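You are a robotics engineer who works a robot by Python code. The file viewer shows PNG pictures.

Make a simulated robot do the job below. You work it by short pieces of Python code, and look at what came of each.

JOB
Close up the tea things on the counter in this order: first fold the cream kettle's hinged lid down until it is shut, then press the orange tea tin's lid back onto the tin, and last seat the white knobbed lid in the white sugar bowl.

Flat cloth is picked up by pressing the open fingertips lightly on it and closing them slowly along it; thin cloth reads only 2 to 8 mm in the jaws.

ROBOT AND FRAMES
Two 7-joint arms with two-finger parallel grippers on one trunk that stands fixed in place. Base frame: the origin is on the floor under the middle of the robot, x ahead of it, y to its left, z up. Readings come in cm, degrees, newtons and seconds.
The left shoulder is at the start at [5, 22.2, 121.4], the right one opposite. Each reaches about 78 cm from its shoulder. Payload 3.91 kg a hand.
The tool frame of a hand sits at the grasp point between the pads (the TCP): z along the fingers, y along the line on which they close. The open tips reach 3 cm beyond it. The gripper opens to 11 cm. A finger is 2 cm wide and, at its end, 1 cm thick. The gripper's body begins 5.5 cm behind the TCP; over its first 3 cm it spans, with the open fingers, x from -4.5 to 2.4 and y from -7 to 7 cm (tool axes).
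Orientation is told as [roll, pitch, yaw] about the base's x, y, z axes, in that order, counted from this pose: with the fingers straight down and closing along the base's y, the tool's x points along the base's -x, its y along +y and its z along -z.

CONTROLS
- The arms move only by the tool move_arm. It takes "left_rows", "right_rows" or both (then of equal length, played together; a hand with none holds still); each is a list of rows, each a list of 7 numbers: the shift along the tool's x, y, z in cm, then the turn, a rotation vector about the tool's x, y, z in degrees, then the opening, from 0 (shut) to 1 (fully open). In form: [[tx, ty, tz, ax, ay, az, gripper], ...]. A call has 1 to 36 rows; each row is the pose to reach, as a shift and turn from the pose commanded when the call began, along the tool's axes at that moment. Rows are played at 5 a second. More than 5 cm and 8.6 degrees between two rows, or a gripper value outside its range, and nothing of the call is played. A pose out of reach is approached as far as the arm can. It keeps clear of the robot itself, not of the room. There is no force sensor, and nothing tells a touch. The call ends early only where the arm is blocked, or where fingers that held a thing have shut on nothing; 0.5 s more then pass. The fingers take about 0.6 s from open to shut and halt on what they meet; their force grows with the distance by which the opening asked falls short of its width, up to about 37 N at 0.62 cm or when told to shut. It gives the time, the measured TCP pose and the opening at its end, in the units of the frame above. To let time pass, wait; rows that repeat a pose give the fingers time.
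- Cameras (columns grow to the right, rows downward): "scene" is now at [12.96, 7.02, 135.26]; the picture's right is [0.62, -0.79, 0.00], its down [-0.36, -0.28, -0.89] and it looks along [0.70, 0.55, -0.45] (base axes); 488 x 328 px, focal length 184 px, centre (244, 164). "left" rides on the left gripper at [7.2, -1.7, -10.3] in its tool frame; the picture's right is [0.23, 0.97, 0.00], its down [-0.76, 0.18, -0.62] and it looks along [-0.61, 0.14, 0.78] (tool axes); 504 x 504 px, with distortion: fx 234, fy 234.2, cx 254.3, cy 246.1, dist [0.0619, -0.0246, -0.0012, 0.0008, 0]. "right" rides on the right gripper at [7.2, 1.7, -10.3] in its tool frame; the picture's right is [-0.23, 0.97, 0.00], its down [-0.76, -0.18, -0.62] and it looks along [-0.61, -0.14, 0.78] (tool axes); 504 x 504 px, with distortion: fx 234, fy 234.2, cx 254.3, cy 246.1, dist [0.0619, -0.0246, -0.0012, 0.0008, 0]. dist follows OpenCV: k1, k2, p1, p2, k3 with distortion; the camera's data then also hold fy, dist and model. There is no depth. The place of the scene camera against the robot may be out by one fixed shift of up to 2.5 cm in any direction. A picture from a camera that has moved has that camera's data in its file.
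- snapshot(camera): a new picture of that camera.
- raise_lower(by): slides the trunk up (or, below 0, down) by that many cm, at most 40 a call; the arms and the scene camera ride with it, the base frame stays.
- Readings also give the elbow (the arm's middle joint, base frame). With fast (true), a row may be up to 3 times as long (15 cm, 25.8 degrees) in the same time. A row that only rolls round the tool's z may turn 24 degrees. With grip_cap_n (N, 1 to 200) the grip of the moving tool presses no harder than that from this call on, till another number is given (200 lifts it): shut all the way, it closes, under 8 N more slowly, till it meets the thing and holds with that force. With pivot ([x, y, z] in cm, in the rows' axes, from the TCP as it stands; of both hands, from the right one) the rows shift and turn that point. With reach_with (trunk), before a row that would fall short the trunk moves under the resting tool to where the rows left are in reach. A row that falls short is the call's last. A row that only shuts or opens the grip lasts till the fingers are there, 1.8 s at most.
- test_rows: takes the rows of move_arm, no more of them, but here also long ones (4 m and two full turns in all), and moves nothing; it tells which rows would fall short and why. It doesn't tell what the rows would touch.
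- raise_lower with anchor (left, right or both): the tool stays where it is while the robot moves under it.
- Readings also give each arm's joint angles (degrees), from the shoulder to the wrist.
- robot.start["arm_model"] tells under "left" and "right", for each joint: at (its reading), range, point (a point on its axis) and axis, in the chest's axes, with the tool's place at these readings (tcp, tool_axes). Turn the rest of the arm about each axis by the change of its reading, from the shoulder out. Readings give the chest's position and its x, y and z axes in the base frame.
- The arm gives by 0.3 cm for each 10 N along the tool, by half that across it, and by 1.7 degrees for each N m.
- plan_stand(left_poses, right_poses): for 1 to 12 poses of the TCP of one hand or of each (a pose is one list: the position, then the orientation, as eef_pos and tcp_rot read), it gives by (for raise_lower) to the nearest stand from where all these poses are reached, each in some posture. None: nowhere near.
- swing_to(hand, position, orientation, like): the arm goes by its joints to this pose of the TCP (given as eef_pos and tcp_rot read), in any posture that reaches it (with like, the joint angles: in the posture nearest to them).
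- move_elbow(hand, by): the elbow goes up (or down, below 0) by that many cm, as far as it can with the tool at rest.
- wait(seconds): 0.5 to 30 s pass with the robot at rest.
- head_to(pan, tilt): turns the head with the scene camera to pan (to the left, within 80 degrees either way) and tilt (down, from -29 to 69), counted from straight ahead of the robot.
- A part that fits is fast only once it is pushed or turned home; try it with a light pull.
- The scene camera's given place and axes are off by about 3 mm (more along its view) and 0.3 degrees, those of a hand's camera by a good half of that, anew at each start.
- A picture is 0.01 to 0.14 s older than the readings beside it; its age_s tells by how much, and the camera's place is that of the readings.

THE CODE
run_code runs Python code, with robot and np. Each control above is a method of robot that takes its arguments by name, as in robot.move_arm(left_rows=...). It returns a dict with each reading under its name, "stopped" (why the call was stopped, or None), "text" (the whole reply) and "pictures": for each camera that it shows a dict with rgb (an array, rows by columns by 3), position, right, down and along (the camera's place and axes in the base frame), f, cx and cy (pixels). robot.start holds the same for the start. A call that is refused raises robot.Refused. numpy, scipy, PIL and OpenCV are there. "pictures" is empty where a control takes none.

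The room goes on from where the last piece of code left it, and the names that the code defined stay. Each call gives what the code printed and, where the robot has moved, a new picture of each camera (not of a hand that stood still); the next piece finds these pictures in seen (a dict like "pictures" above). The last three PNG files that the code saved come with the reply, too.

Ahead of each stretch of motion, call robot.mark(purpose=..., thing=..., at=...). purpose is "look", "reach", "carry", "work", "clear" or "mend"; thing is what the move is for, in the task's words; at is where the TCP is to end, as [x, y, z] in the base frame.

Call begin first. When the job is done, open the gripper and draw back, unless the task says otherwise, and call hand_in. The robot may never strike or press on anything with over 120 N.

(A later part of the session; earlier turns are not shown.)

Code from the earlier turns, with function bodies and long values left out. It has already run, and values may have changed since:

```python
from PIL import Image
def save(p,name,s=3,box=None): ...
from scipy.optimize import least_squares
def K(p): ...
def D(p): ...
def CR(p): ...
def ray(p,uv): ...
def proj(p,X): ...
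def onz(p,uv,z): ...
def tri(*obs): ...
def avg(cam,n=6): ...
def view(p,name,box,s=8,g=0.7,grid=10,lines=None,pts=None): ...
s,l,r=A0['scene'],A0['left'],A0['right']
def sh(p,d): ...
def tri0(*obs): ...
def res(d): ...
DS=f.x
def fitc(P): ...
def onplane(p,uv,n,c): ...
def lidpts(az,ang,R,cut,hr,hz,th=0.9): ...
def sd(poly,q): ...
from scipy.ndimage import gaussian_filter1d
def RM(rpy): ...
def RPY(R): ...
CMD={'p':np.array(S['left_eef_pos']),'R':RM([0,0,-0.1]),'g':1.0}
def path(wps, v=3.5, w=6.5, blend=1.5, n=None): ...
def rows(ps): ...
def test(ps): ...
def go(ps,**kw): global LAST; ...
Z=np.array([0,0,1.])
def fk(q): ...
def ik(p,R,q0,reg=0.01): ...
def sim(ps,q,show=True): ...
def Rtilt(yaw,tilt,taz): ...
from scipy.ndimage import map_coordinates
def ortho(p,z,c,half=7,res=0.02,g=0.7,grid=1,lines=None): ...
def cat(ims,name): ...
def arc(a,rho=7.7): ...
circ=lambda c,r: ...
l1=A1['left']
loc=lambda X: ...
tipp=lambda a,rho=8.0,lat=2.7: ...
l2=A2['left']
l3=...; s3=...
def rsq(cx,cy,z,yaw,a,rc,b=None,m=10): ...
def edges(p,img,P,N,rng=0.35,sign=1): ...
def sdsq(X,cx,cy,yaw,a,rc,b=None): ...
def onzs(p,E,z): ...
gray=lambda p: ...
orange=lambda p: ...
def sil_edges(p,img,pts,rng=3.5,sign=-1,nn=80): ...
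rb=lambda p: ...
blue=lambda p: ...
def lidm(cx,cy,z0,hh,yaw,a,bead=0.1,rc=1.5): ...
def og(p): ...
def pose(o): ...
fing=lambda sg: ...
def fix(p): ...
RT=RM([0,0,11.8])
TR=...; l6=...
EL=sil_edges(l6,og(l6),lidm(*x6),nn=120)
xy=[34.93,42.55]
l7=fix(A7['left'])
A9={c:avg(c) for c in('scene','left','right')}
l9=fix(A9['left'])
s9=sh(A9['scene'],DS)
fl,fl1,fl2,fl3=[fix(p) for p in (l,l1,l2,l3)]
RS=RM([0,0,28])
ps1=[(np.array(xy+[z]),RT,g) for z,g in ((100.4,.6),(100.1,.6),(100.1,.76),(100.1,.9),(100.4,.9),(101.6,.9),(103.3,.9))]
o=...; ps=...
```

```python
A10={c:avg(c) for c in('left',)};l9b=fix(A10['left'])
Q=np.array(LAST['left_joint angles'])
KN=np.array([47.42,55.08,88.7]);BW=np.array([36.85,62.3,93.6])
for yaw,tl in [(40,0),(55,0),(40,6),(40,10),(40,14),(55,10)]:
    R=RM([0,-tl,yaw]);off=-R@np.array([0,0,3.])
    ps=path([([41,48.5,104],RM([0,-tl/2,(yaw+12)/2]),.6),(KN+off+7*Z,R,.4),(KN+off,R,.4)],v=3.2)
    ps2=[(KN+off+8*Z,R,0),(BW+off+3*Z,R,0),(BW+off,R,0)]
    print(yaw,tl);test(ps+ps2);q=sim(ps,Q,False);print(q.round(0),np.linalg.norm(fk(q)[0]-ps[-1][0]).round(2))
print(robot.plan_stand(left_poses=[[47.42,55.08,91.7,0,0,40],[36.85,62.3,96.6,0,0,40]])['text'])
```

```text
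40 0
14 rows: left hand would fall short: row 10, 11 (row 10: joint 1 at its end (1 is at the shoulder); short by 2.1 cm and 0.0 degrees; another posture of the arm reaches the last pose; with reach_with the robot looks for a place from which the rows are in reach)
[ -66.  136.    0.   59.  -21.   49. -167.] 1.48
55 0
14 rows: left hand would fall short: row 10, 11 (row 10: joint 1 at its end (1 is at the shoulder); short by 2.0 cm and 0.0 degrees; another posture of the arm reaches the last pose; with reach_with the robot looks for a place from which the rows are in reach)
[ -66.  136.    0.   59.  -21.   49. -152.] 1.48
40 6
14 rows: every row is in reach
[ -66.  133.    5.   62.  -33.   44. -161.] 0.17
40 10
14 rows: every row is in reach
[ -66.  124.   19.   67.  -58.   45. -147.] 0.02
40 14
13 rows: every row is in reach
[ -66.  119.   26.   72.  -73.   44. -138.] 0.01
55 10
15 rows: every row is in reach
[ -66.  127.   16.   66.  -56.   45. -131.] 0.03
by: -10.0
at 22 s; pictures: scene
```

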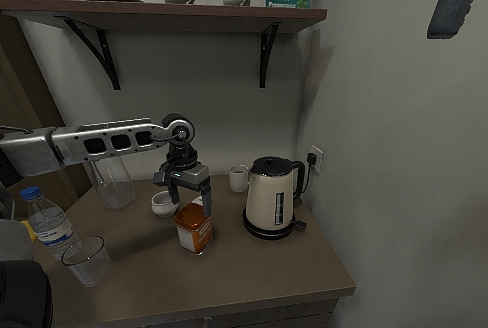

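```python
RS=RM([0,-10,60]);off=-RS@np.array([0,0,2.2])   # pad point that meets the knob's widest part
KN=np.array([47.42,55.08,89.6])
ps=path([([41,48.7,104],RM([0,-5,36]),.62),(KN+off+7.5*Z,RM([0,-9.5,57]),.4),(KN+off+2.3*Z,RS,.4)],v=3.0)
for p,R,g in ps: print(p.round(1),RPY(R).round(0),round(g,2),'cam',(p+R@[7.2,-1.7,-10.3]).round(1))
tr=robot.test_rows(left_rows=rows(ps+[(KN+off-0.3*Z,RS,.4)]));print(tr['text'])
if 'every row' in tr['text']:
    robot.mark(purpose='reach',thing="white knobbed lid",at=[float(x) for x in KN+off])
    O10=o=go(ps)
    A10={c:avg(c) for c in('scene','left','right')}
    l10=fix(A10['left']);s10=sh(A10['scene'],DS)
    view(l10,'a.png',(170,90,350,260),7,g=1,grid=20,lines=[(circ([47.42,55.08,87.9],3.9),'lime'),(circ([47.42,55.08,89.7],.9),'red')])
    view(s10,'b.png',(145,155,240,265),9)
```

```text
[ 35.5  43.1 103.4] [ 0. -0. 14.] 0.88 cam [ 28.8  39.7 113.6]
[ 36.5  44.1 103.5] [ 0. -1. 18.] 0.83 cam [ 30.   40.2 113.6]
[ 38.1  45.7 103.7] [ 0. -3. 24.] 0.76 cam [ 31.8  41.  113.6]
[ 39.6  47.3 103.8] [ 0. -4. 31.] 0.68 cam [ 33.7  41.8 113.6]
[ 41.3  49.  103.6] [ 0. -5. 37.] 0.61 cam [ 35.8  42.7 113.2]
[ 43.1  50.7 102.4] [ 0. -7. 43.] 0.55 cam [ 38.2  43.8 111.8]
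[ 44.9  52.5 101. ] [ 0. -8. 49.] 0.48 cam [ 40.7  44.9 110.2]
[46.6 54.1 99.4] [ 0. -9. 55.] 0.42 cam [ 43.   46.  108.5]
[47.2 54.7 97. ] [  0. -10.  58.] 0.4 cam [ 44.   46.3 105.9]
[47.2 54.7 95. ] [  0. -10.  59.] 0.4 cam [ 44.2  46.3 104. ]
[47.2 54.7 94.1] [ -0. -10.  60.] 0.4 cam [ 44.3  46.2 103. ]
every row is in reach
stopped None | cmd [47.23 54.75 94.07] [ -0. -10.  60.]
{'time_s': 25.1, 'left_eef_pos': [47.15, 54.73, 94.14], 'left_tcp_rot': [-0.2, -10.2, 60.0], 'left_grip_width': 4.36, 'left_joint angles': [-64.3, 122.8, 24.2, 67.3, -65.8, 52.0, -122.3], 'left_elbow': [21.15, 46.57, 127.16], "left joints allow a turn about the tool's z of": [50.0, -320.0], 'chest position': [-0.0, 0.02, 121.47]}
at 25 s; pictures: scene, left, a.png, b.png
```

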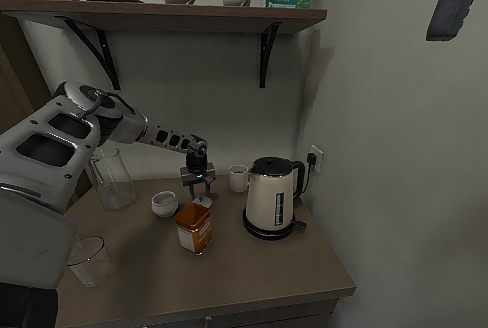

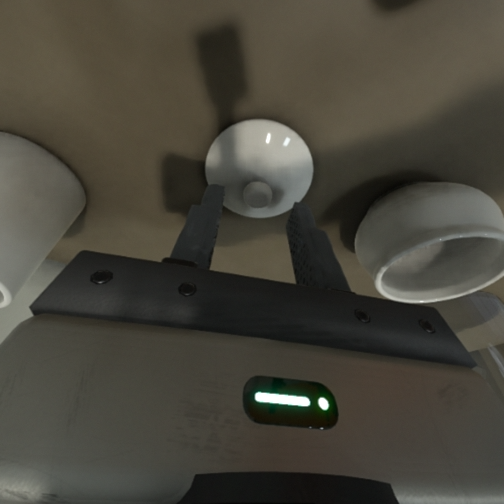

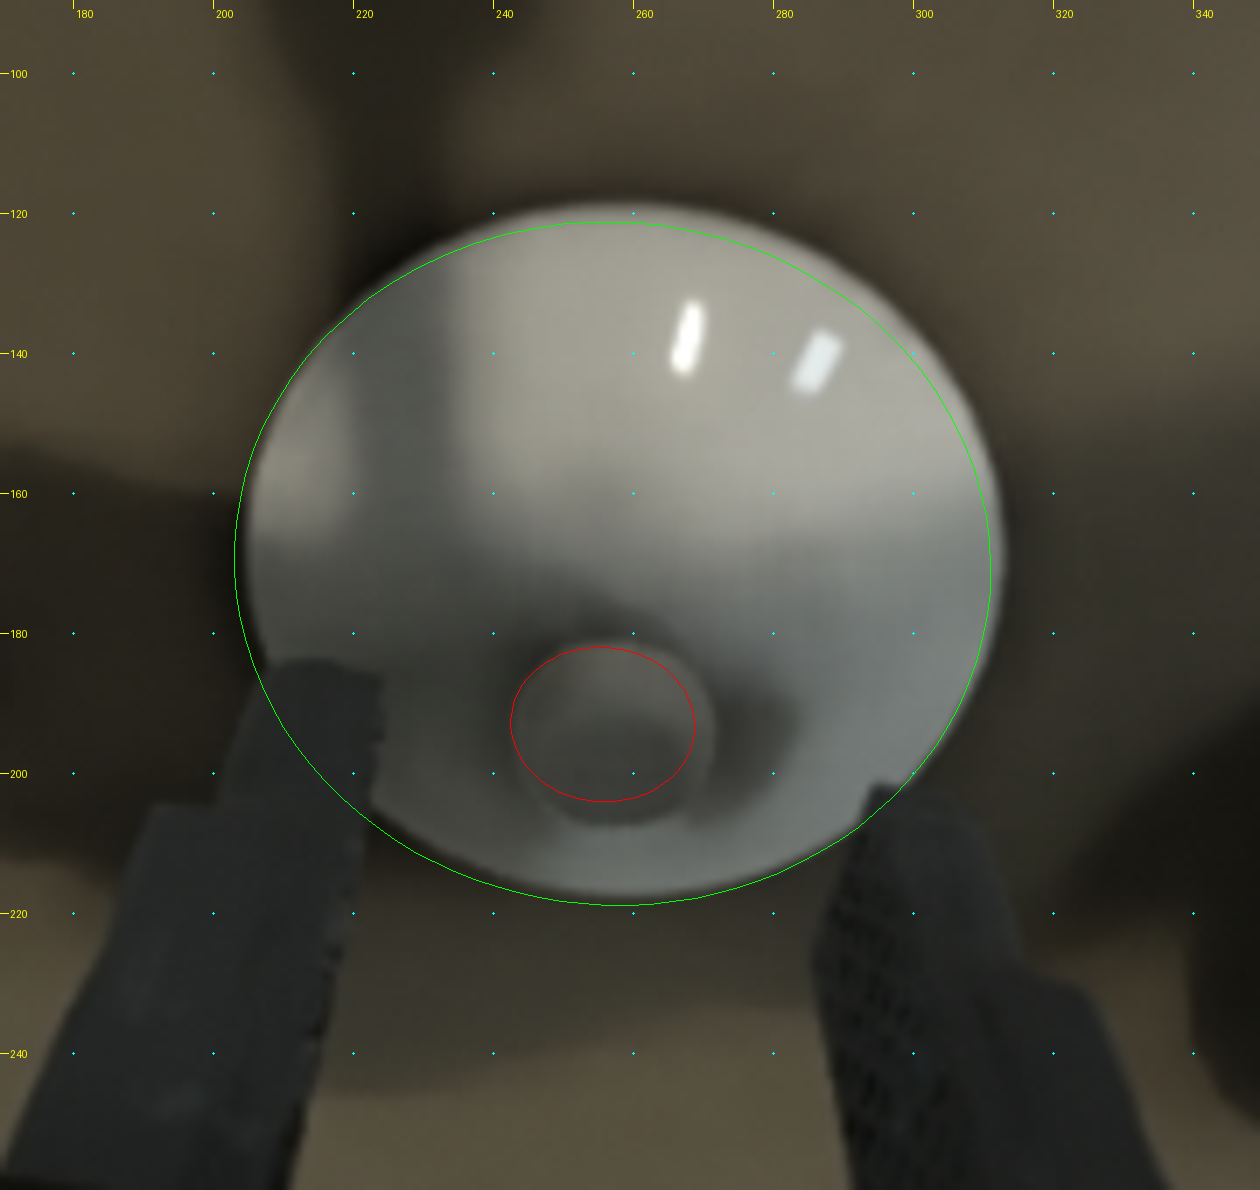

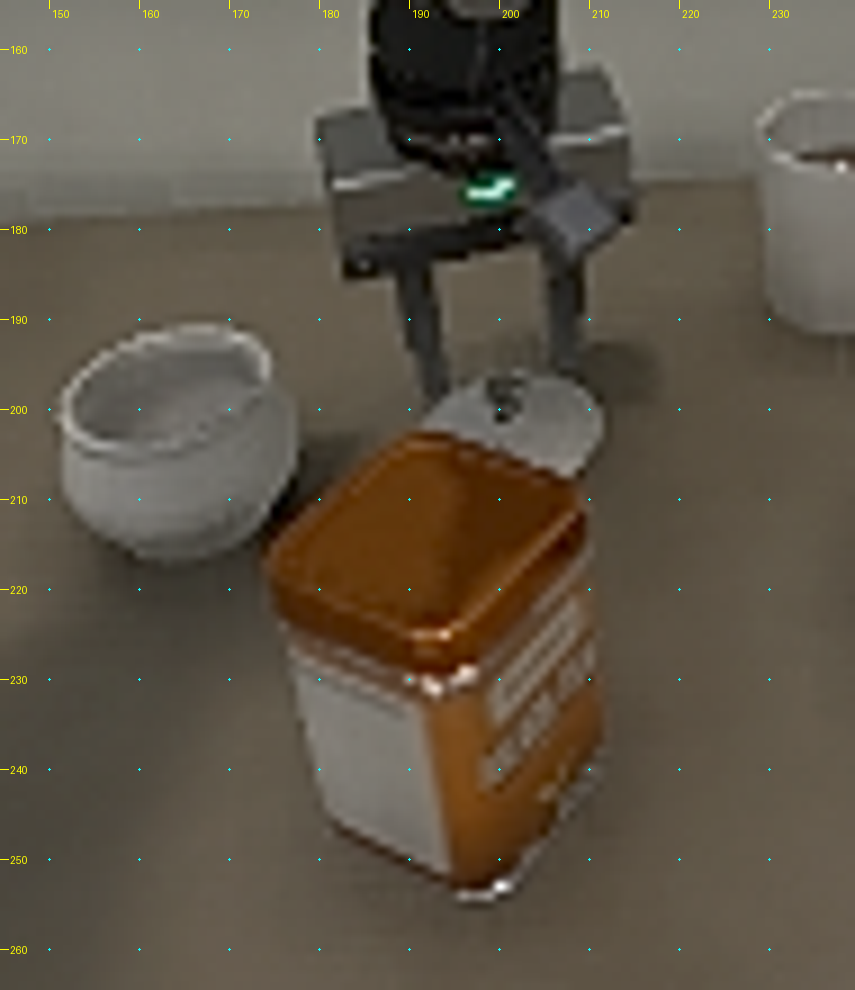

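```python
def cPN(c,r,m=60):
    u=np.linspace(0,2*np.pi,m,endpoint=False);N=np.c_[np.cos(u),np.sin(u),0*u];return np.array(c)+r*N,N
def cfit(p,E,z,c0,r0):
    X=onzs(p,E,z);f=least_squares(lambda x:np.linalg.norm(X[:,:2]-x[:2],axis=1)-x[2],[c0[0],c0[1],r0],loss='cauchy',f_scale=0.04);return f.x.round(2)
bl=lambda p:p['rgb'][...,2].astype(float)
c0=[47.3,55.05,87.9]
VS=[(nm,p,edges(p,bl(p),*cPN(c0,3.9),rng=.45,sign=-1)) for nm,p in (('l1',fl1),('l3',fl3),('l9b',l9b),('l10',l10))]
for z in (87.5,87.7,87.9): print(z,[(nm,cfit(p,E,z,c0,3.9)) for nm,p,E in VS])
for z in (89.4,89.6,89.8,90): print(z,onz(l10,(257.6,194.3),z).round(2))
c0=[36.85,62.2,92.8]
def ridge(p,c,r):
    P,N=cPN(c,r);out=[];ss=np.linspace(-.45,.45,61);img=bl(p)
    for x,nn in zip(P,N):
        uv=proj(p,x+np.outer(ss,nn));v=gaussian_filter1d(map_coordinates(img,[uv[:,1],uv[:,0]],order=3),4);i=np.argmax(v)
        if 3<i<57 and v[i]>70: out.append(uv[i])
    return np.array(out)
VB=[(nm,p,ridge(p,c0,3.75)) for nm,p in (('l',fl),('l6',l6),('l7',l7),('l10',l10))]
for z in (92.4,92.6,92.8,93): print(z,[(nm,cfit(p,E,z,c0,3.75)) for nm,p,E in VB])
```

```text
87.5 [('l1', array([47.41, 55.39,  3.97])), ('l3', array([47.54, 55.28,  3.96])), ('l9b', array([47.51, 55.21,  3.96])), ('l10', array([47.35, 55.21,  3.98]))]
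87.7 [('l1', array([47.44, 55.25,  3.95])), ('l3', array([47.42, 55.15,  3.94])), ('l9b', array([47.37, 55.09,  3.93])), ('l10', array([47.3 , 55.09,  3.93]))]
87.9 [('l1', array([47.47, 55.11,  3.93])), ('l3', array([47.31, 55.02,  3.91])), ('l9b', array([47.22, 54.97,  3.9 ])), ('l10', array([47.26, 54.97,  3.88]))]
89.4 [47.38 55.39 89.4 ]
89.6 [47.33 55.25 89.6 ]
89.8 [47.28 55.11 89.8 ]
90 [47.23 54.98 90.  ]
92.4 [('l', array([37.03, 62.71,  3.76])), ('l6', array([37.07, 62.71,  3.83])), ('l7', array([37.05, 62.72,  3.82])), ('l10', array([36.61, 63.1 ,  3.81]))]
92.6 [('l', array([36.92, 62.55,  3.74])), ('l6', array([36.99, 62.5 ,  3.79])), ('l7', array([36.95, 62.47,  3.78])), ('l10', array([36.77, 62.7 ,  3.79]))]
92.8 [('l', array([36.81, 62.39,  3.72])), ('l6', array([36.91, 62.29,  3.76])), ('l7', array([36.86, 62.21,  3.74])), ('l10', array([36.91, 62.38,  3.71]))]
93 [('l', array([36.7 , 62.23,  3.71])), ('l6', array([36.83, 62.09,  3.73])), ('l7', array([36.76, 61.96,  3.7 ])), ('l10', array([37.03, 62.14,  3.59]))]
at 25 s; pictures: none, as the robot has not moved
```

```python
KN=np.array([47.3,55.09,89.75]);p10,R10=pose(O10);err=p10-CMD['p']
tgt=KN+off-err;print(tgt)
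ps=[(CMD['p']*(1-u)+tgt*u,RS,g) for u,g in ((.4,.38),(.8,.34),(1,.3),(1,0))]
O11=o=go(ps,grip_cap_n=20)
l11=fix(avg('left'))
view(l11,'a.png',(170,100,350,270),7,g=.7,grid=20,lines=[(circ([47.3,55.09,87.7],3.93),'lime')])
```

```text
[47.18797401 54.77831157 91.84315411]
stopped None | cmd [47.19 54.78 91.84] [  0. -10.  60.]
{'time_s': 27.0, 'left_eef_pos': [47.14, 54.8, 92.08], 'left_tcp_rot': [-0.1, -10.2, 60.0], 'left_grip_width': 1.86, 'left_joint angles': [-66.3, 127.1, 17.3, 65.6, -57.1, 46.1, -125.3], 'left_elbow': [22.9, 45.78, 126.87], "left joints allow a turn about the tool's z of": [40.0, -320.0], 'chest position': [-0.01, 0.01, 121.46]}
at 27 s; pictures: scene, left, a.png
```

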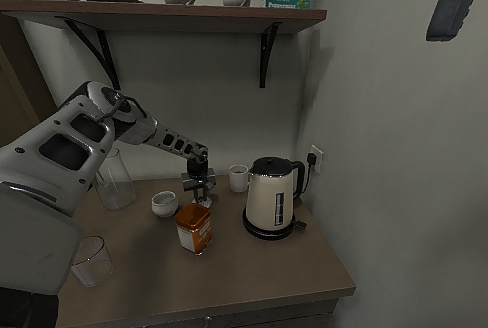

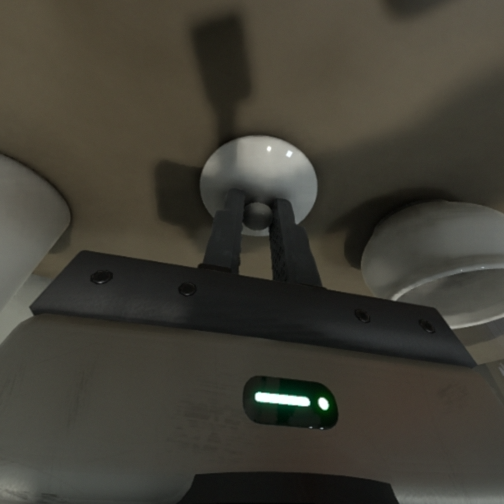

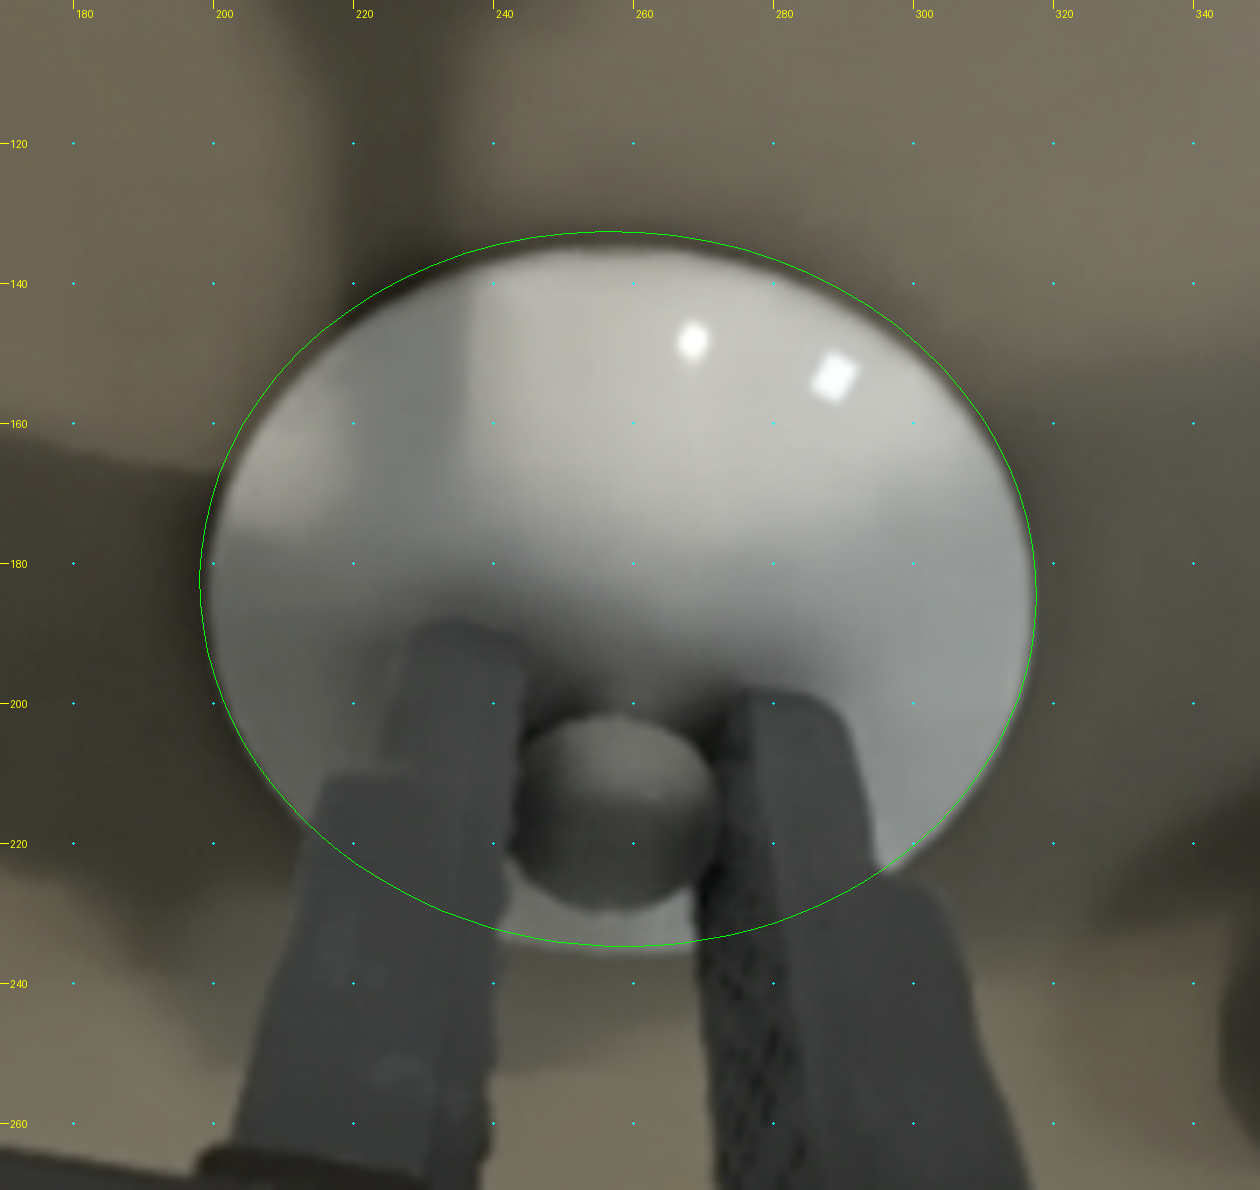

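```python
tb=np.array([36.9-0.17,62.36-0.4,100.0])
ps=path([(CMD['p']+[0,0,7.5],RS,0),([43,57.7,101.8],RS,0),(tb+[1,-0.7,1.0],RS,0),(tb,RS,0)],v=2.6)
for p,R,g in ps: print(p.round(1))
tr=robot.test_rows(left_rows=rows(ps+[(tb-3*Z,RS,0)]));print(tr['text'])
if 'every row' in tr['text']:
    robot.mark(purpose='carry',thing="white knobbed lid",at=[float(tb[0]),float(tb[1]),97.4])
    O12=o=go(ps)
    A12={c:avg(c) for c in('scene','left')}
    l12=fix(A12['left']);s12=sh(A12['scene'],DS)
    view(l12,'a.png',(170,80,350,260),7,g=.8,grid=20,lines=[(circ([36.9,62.36,92.77],3.75),'lime')])
    view(s12,'b.png',(130,150,200,225),12)
```

```text
[47.2 54.8 92.6]
[47.2 54.8 94.2]
[47.2 54.8 96.5]
[46.9 55.  98.7]
[ 45.7  55.8 100.1]
[ 44.   57.  101.1]
[ 42.2  58.2 101.5]
[ 40.3  59.5 101.4]
[ 38.4  60.8 101. ]
[ 37.3  61.6 100.4]
[ 36.7  62.  100. ]
every row is in reach
stopped None | cmd [ 36.73  61.96 100.  ] [  0. -10.  60.]
{'time_s': 29.7, 'left_eef_pos': [36.56, 61.98, 99.93], 'left_tcp_rot': [-0.1, -10.2, 60.0], 'left_grip_width': 1.87, 'left_joint angles': [-17.9, 109.5, -11.8, 79.6, -72.1, 58.3, -131.2], 'left_elbow': [10.1, 50.39, 130.23], "left joints allow a turn about the tool's z of": [40.0, -350.0], 'chest position': [0.01, 0.03, 121.46]}
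at 30 s; pictures: scene, left, a.png, b.png
```

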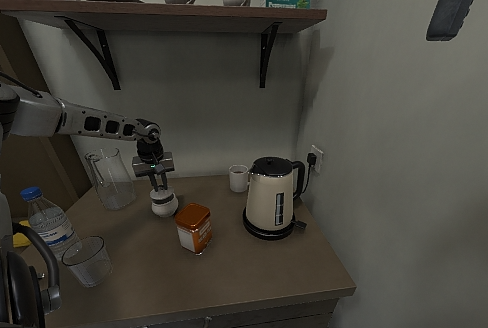

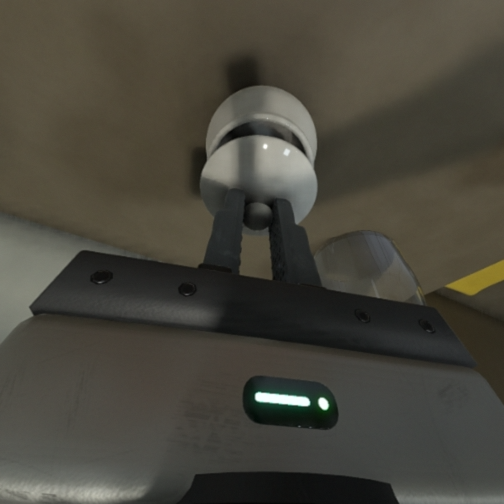

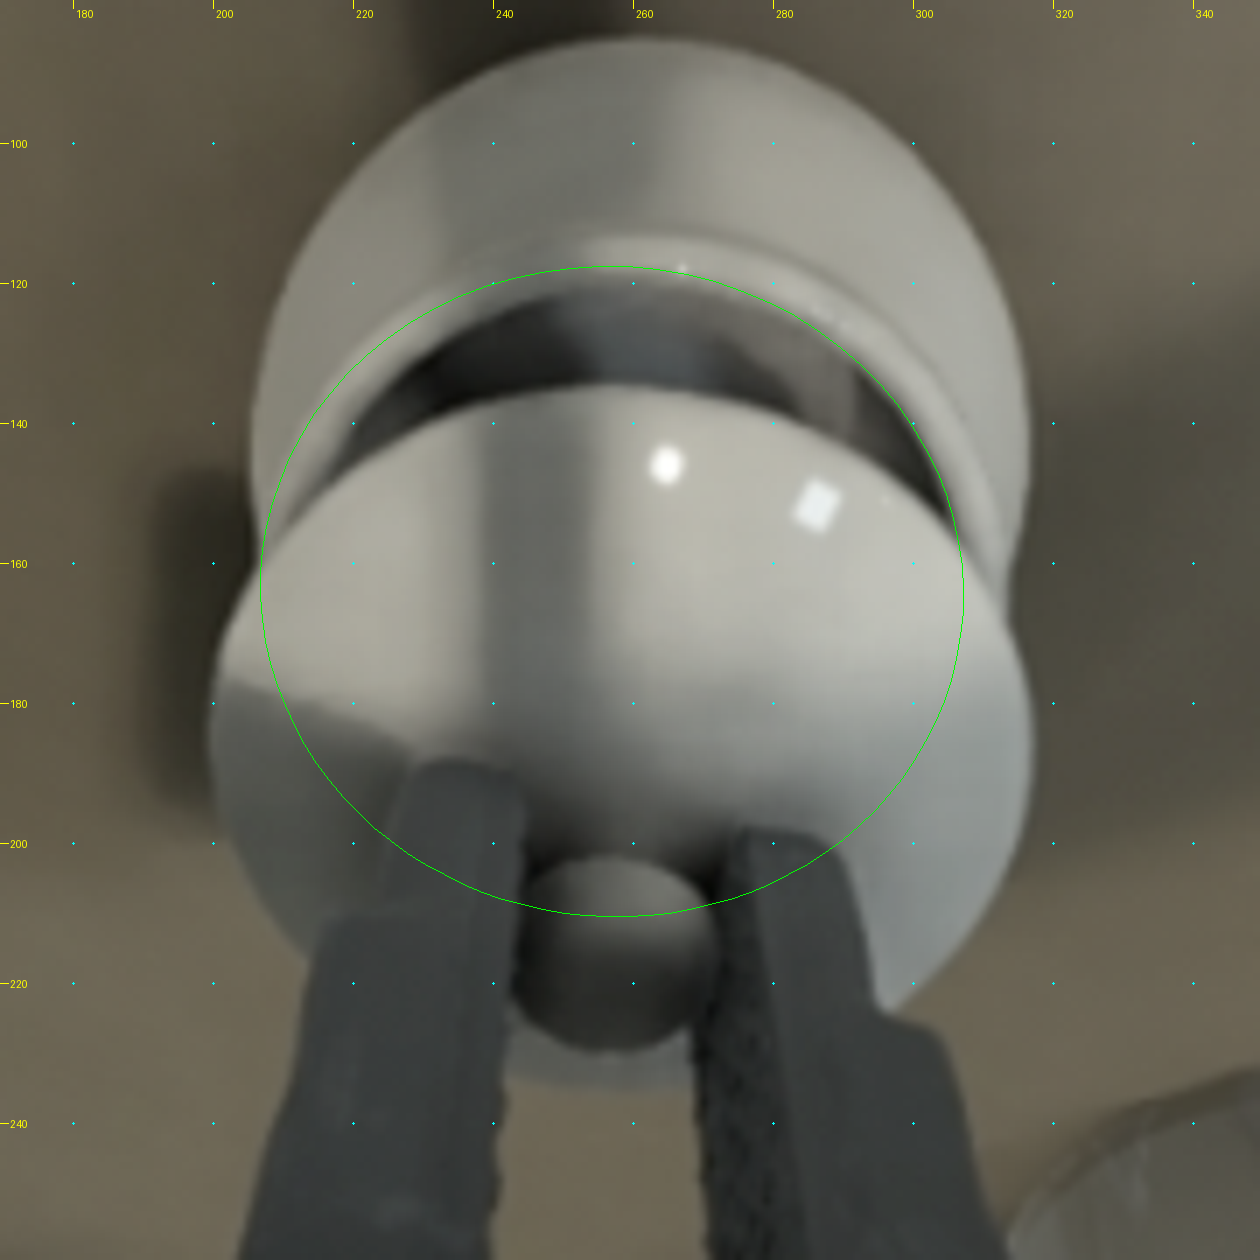

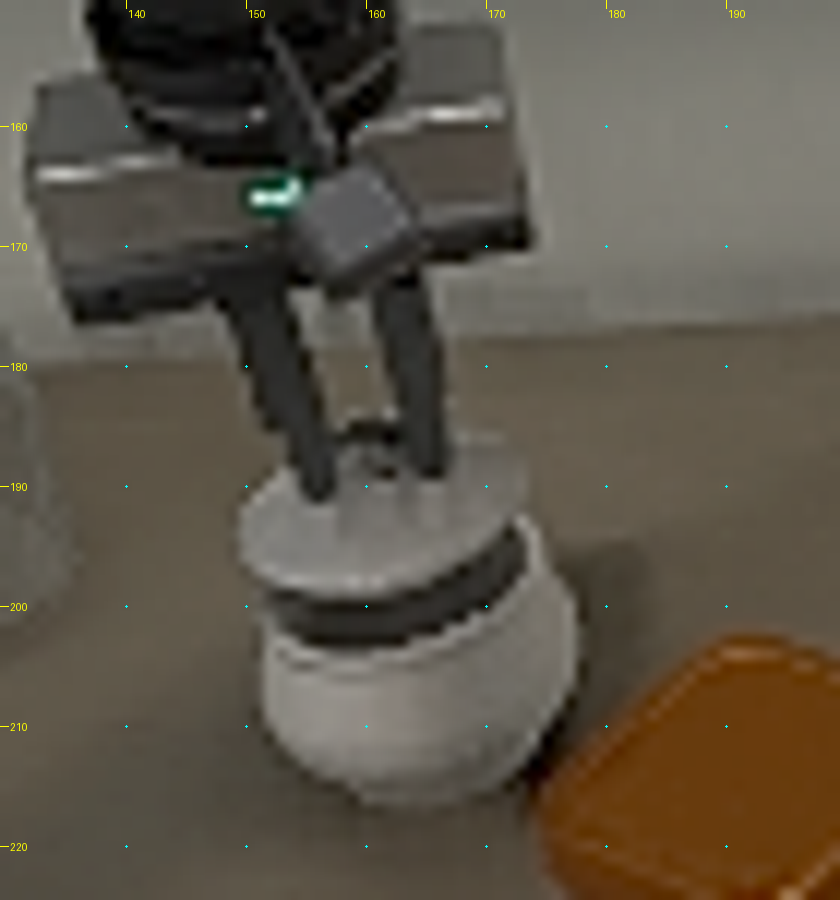

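```python
p12,R12=pose(O12)
P,N=cPN([36.75,62.4,92.75],3.55,120);back=np.array([-.5,-.866,0]);sel=N@back>0.35
EB=edges(l12,bl(l12),P[sel],N[sel],rng=.3,sign=1)
for z in (92.6,92.75,92.9): print('bowl',z,cfit(l12,EB,z,[36.8,62.4],3.5))
zl=p12[2]-4.43
P,N=cPN([36.78,62.38,zl],3.93,120)
ELd=edges(l12,bl(l12),P,N,rng=.25,sign=-1)
for z in (zl-.2,zl,zl+.15): print('lid',round(z,2),cfit(l12,ELd,z,[36.8,62.4],3.9))
view(l12,'a.png',(170,80,350,260),6,g=.8,grid=20,pts=np.vstack([EB,ELd]))
```

```text
bowl 92.6 [36.68 62.42  3.55]
bowl 92.75 [36.65 62.34  3.52]
bowl 92.9 [36.62 62.26  3.49]
lid 95.3 [36.82 62.64  4.02]
lid 95.5 [36.77 62.5   3.96]
lid 95.65 [36.74 62.4   3.92]
at 30 s; pictures: a.png
```

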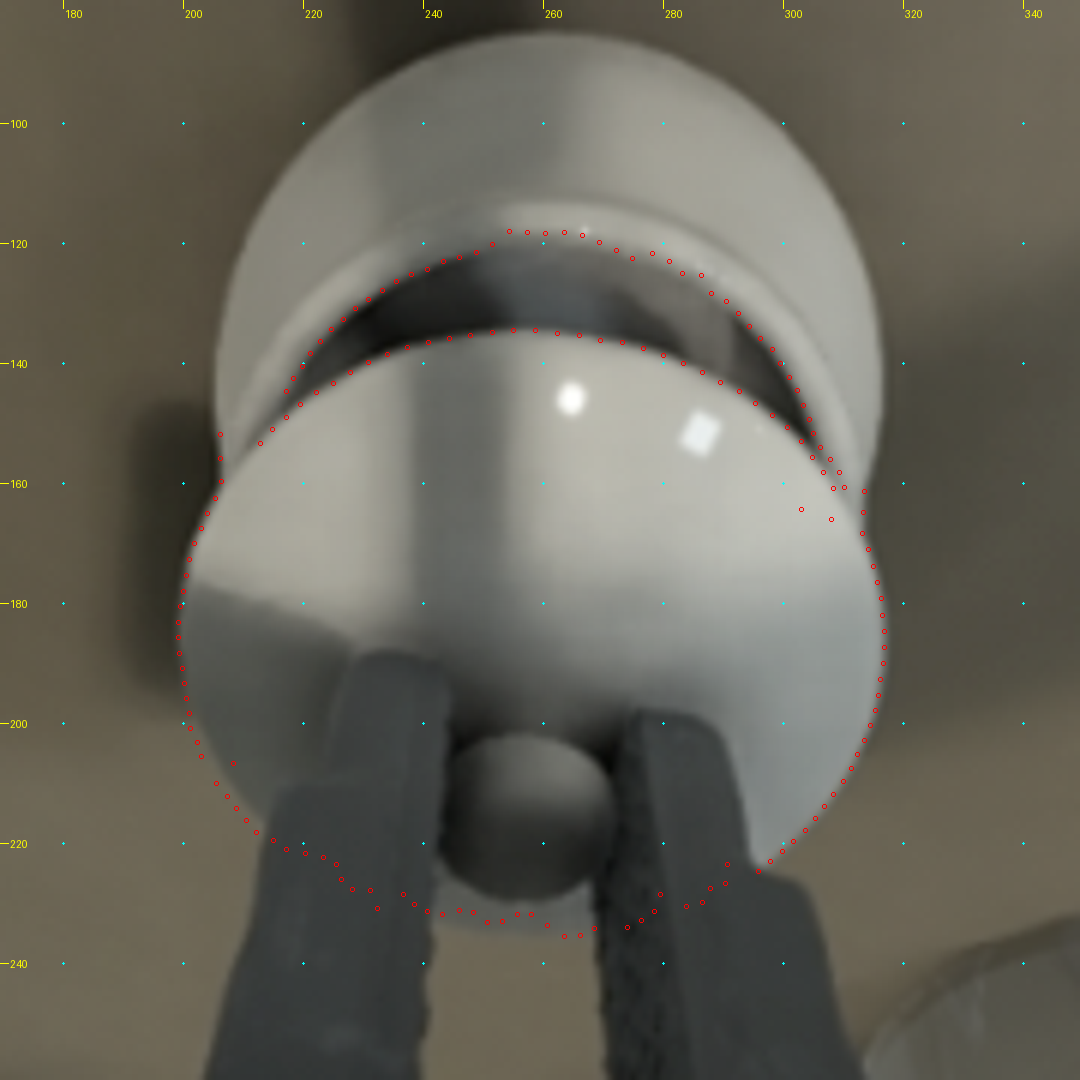

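```python
xb=[float(tb[0]-0.07),float(tb[1]-0.06)]
ps=[(np.array(xb+[z]),RS,0) for z in (99.4,98.6,98.0,97.6,97.35,97.2)]
O13=o=go(ps)
A13={c:avg(c) for c in('scene','left')}
l13=fix(A13['left']);s13=sh(A13['scene'],DS)
view(l13,'a.png',(170,80,350,260),6,g=.8,grid=20,pts=ELd,lines=[(circ([36.66,62.37,92.95],3.93),'lime')])
view(s13,'b.png',(130,160,200,225),12)
```

```text
stopped None | cmd [36.66 61.9  97.2 ] [  0. -10.  60.]
{'time_s': 31.2, 'left_eef_pos': [36.58, 61.96, 97.72], 'left_tcp_rot': [-0.1, -10.2, 60.0], 'left_grip_width': 1.87, 'left_joint angles': [-23.4, 107.8, -8.5, 78.8, -73.4, 55.8, -130.6], 'left_elbow': [10.33, 50.52, 128.75], "left joints allow a turn about the tool's z of": [40.0, -360.0], 'chest position': [-0.04, -0.09, 121.56]}
at 31 s; pictures: scene, left, a.png, b.png
```

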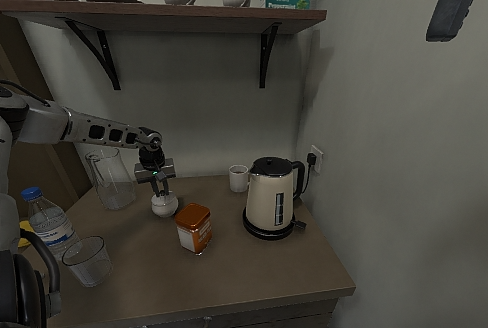

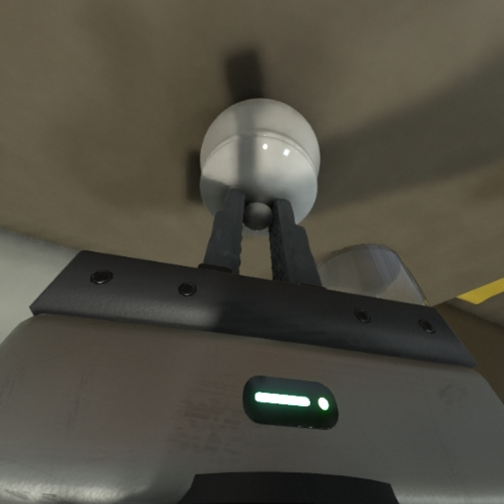

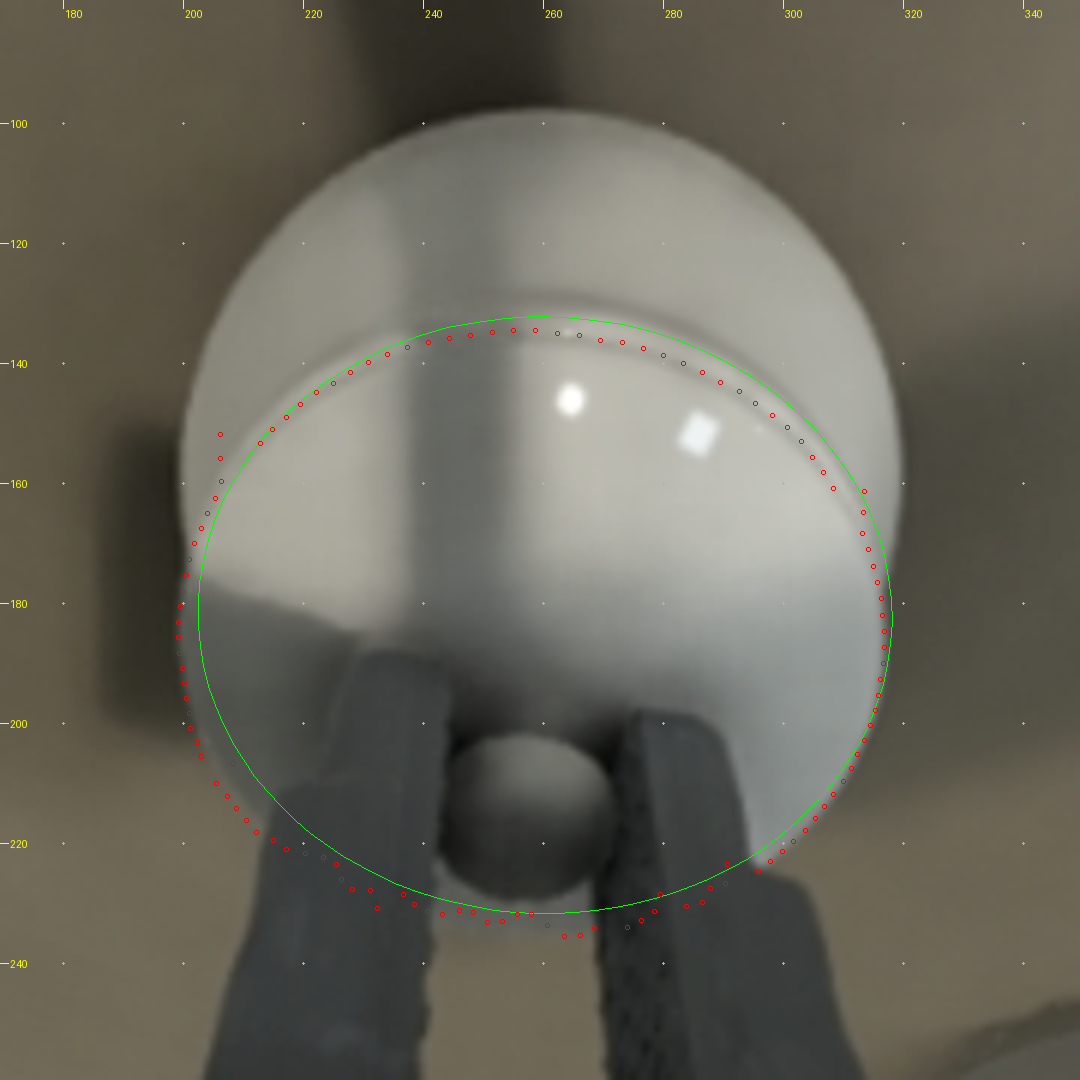

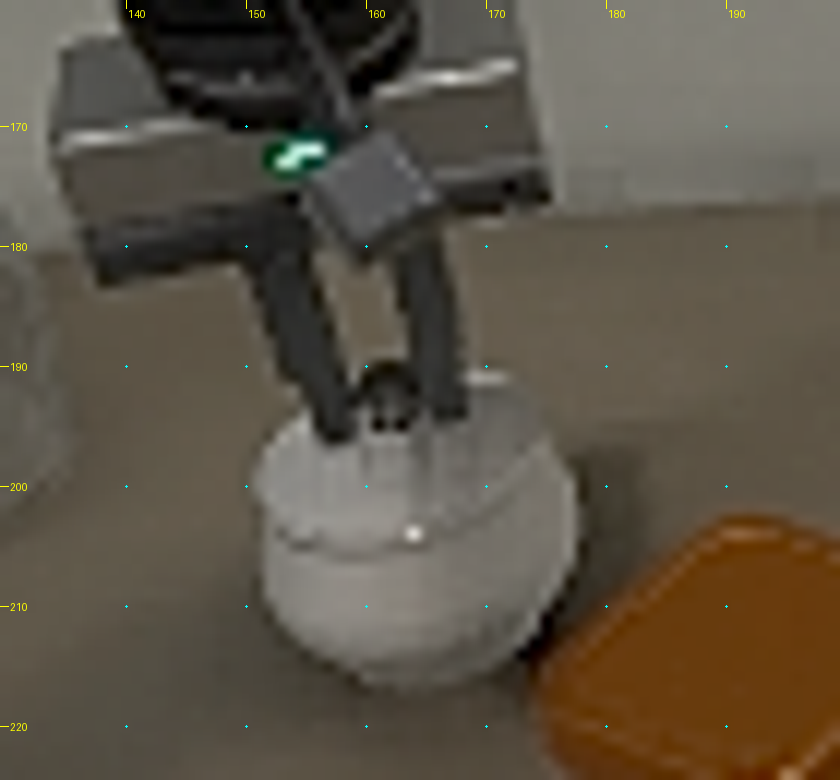

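```python
end=np.array([32.5,54.5,110.5])
robot.mark(purpose='clear',thing="white knobbed lid",at=[float(x) for x in end])
ps=[(np.array(xb+[z]),RS,g) for z,g in ((97.6,0),(97.7,.25),(97.8,.4),(98.3,.45),(99.8,.5),(102,.58))]
ps+=[(np.array(p),RS,g) for p,g in (([36.1,60.9,104.8],.7),([35.0,58.9,107.3],.82),([33.7,56.6,109.2],.92),([32.9,55.2,110.1],1),(end,1))]
tr=robot.test_rows(left_rows=rows(ps));print(tr['text'])
if 'every row' in tr['text']:
    O14=o=go(ps)
    A14={c:avg(c) for c in('scene','left','right')}
    l14=fix(A14['left']);s14=sh(A14['scene'],DS)
    view(l14,'a.png',(200,130,310,240),9,g=.9,grid=20)
    view(s14,'b.png',(135,140,325,265),7,g=.8,grid=0)
    cat([Image.fromarray(q['rgb']).resize((976,656),Image.BICUBIC).crop((0,200,760,656)) for q in (s,s14)],'c.png')
```

```text
every row is in reach
stopped None | cmd [ 32.5  54.5 110.5] [  0. -10.  60.]
{'time_s': 33.9, 'left_eef_pos': [32.55, 54.44, 110.54], 'left_tcp_rot': [-0.2, -10.1, 60.0], 'left_grip_width': 10.97, 'left_joint angles': [10.4, 126.0, -29.0, 102.3, -65.5, 63.9, -123.0], 'left_elbow': [4.1, 46.83, 138.1], "left joints allow a turn about the tool's z of": [50.0, -310.0], 'chest position': [-0.01, 0.13, 121.43]}
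at 34 s; pictures: scene, left, a.png, b.png, c.png
```

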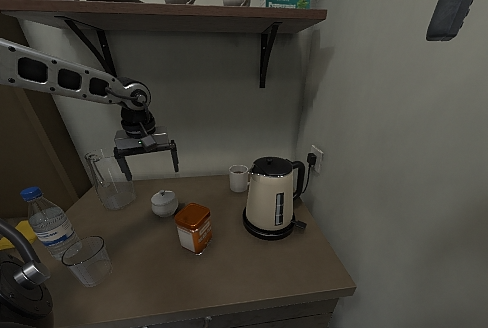

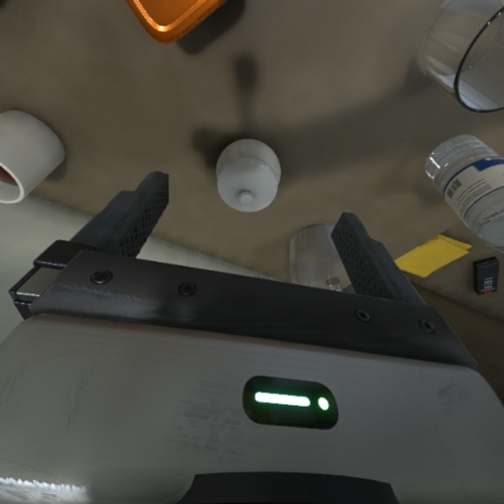

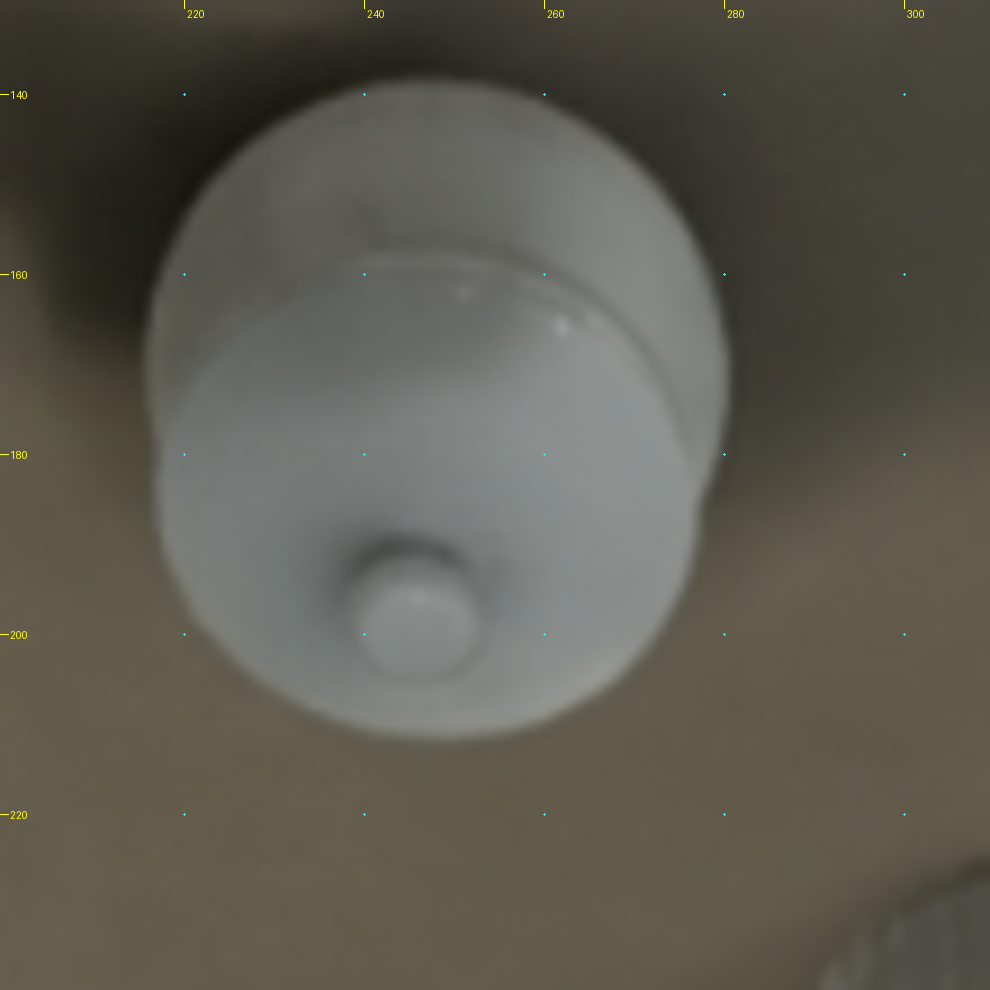

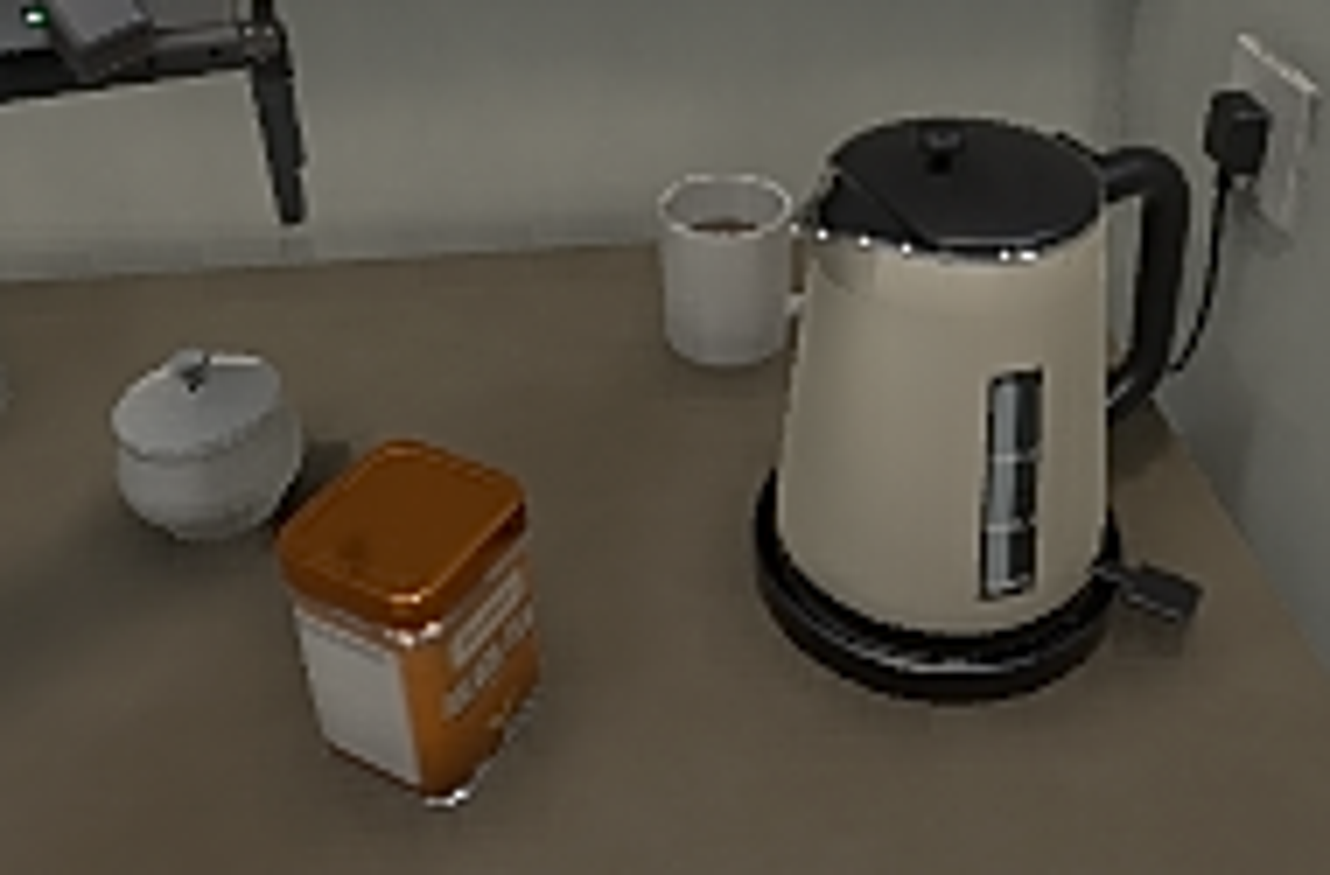

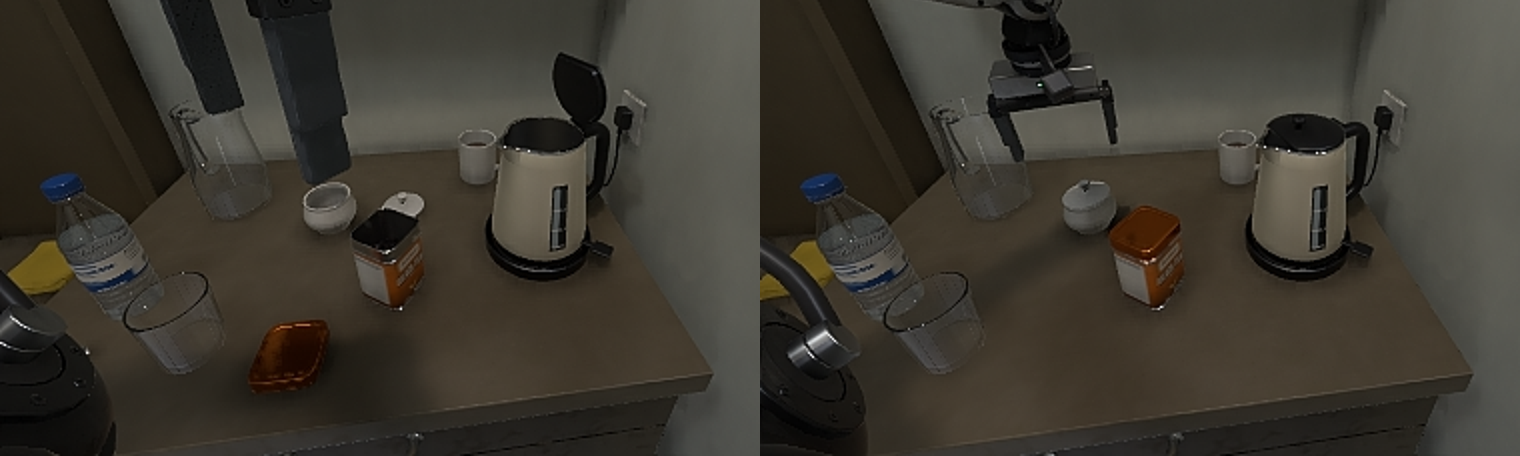

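```python
P,N=cPN([36.7,62.4,93.2],3.93,120);sel=N@back<0.1
E=edges(l14,bl(l14),P[sel],N[sel],rng=.4,sign=-1)
for z in (93.0,93.2,93.4): print(z,cfit(l14,E,z,[36.7,62.4],3.93),'knob',onz(l14,(245.7,198.3),z+2.1).round(2))
view(s,'a.png',(145,183,183,222),16,g=.8,grid=10);view(s14,'b.png',(145,183,183,222),16,g=.6,grid=10)
cat([Image.open('a.png').copy(),Image.open('b.png').copy()],'c.png')
import os;os.remove('a.png');os.remove('b.png')
```

```text
93.0 [37.03 62.65  3.98] knob [37.04 62.71 95.1 ]
93.2 [36.97 62.52  3.95] knob [36.98 62.57 95.3 ]
93.4 [36.92 62.4   3.92] knob [36.92 62.43 95.5 ]
at 34 s; pictures: c.png
```

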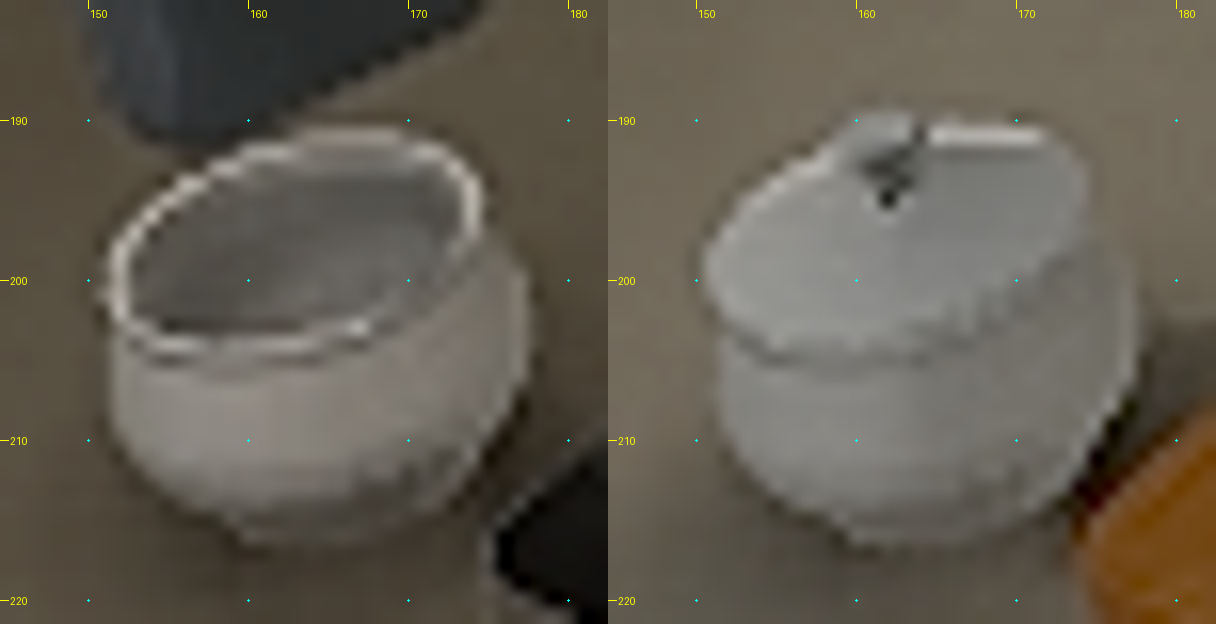

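Request:
hand_in()

```text
Handed in.
```

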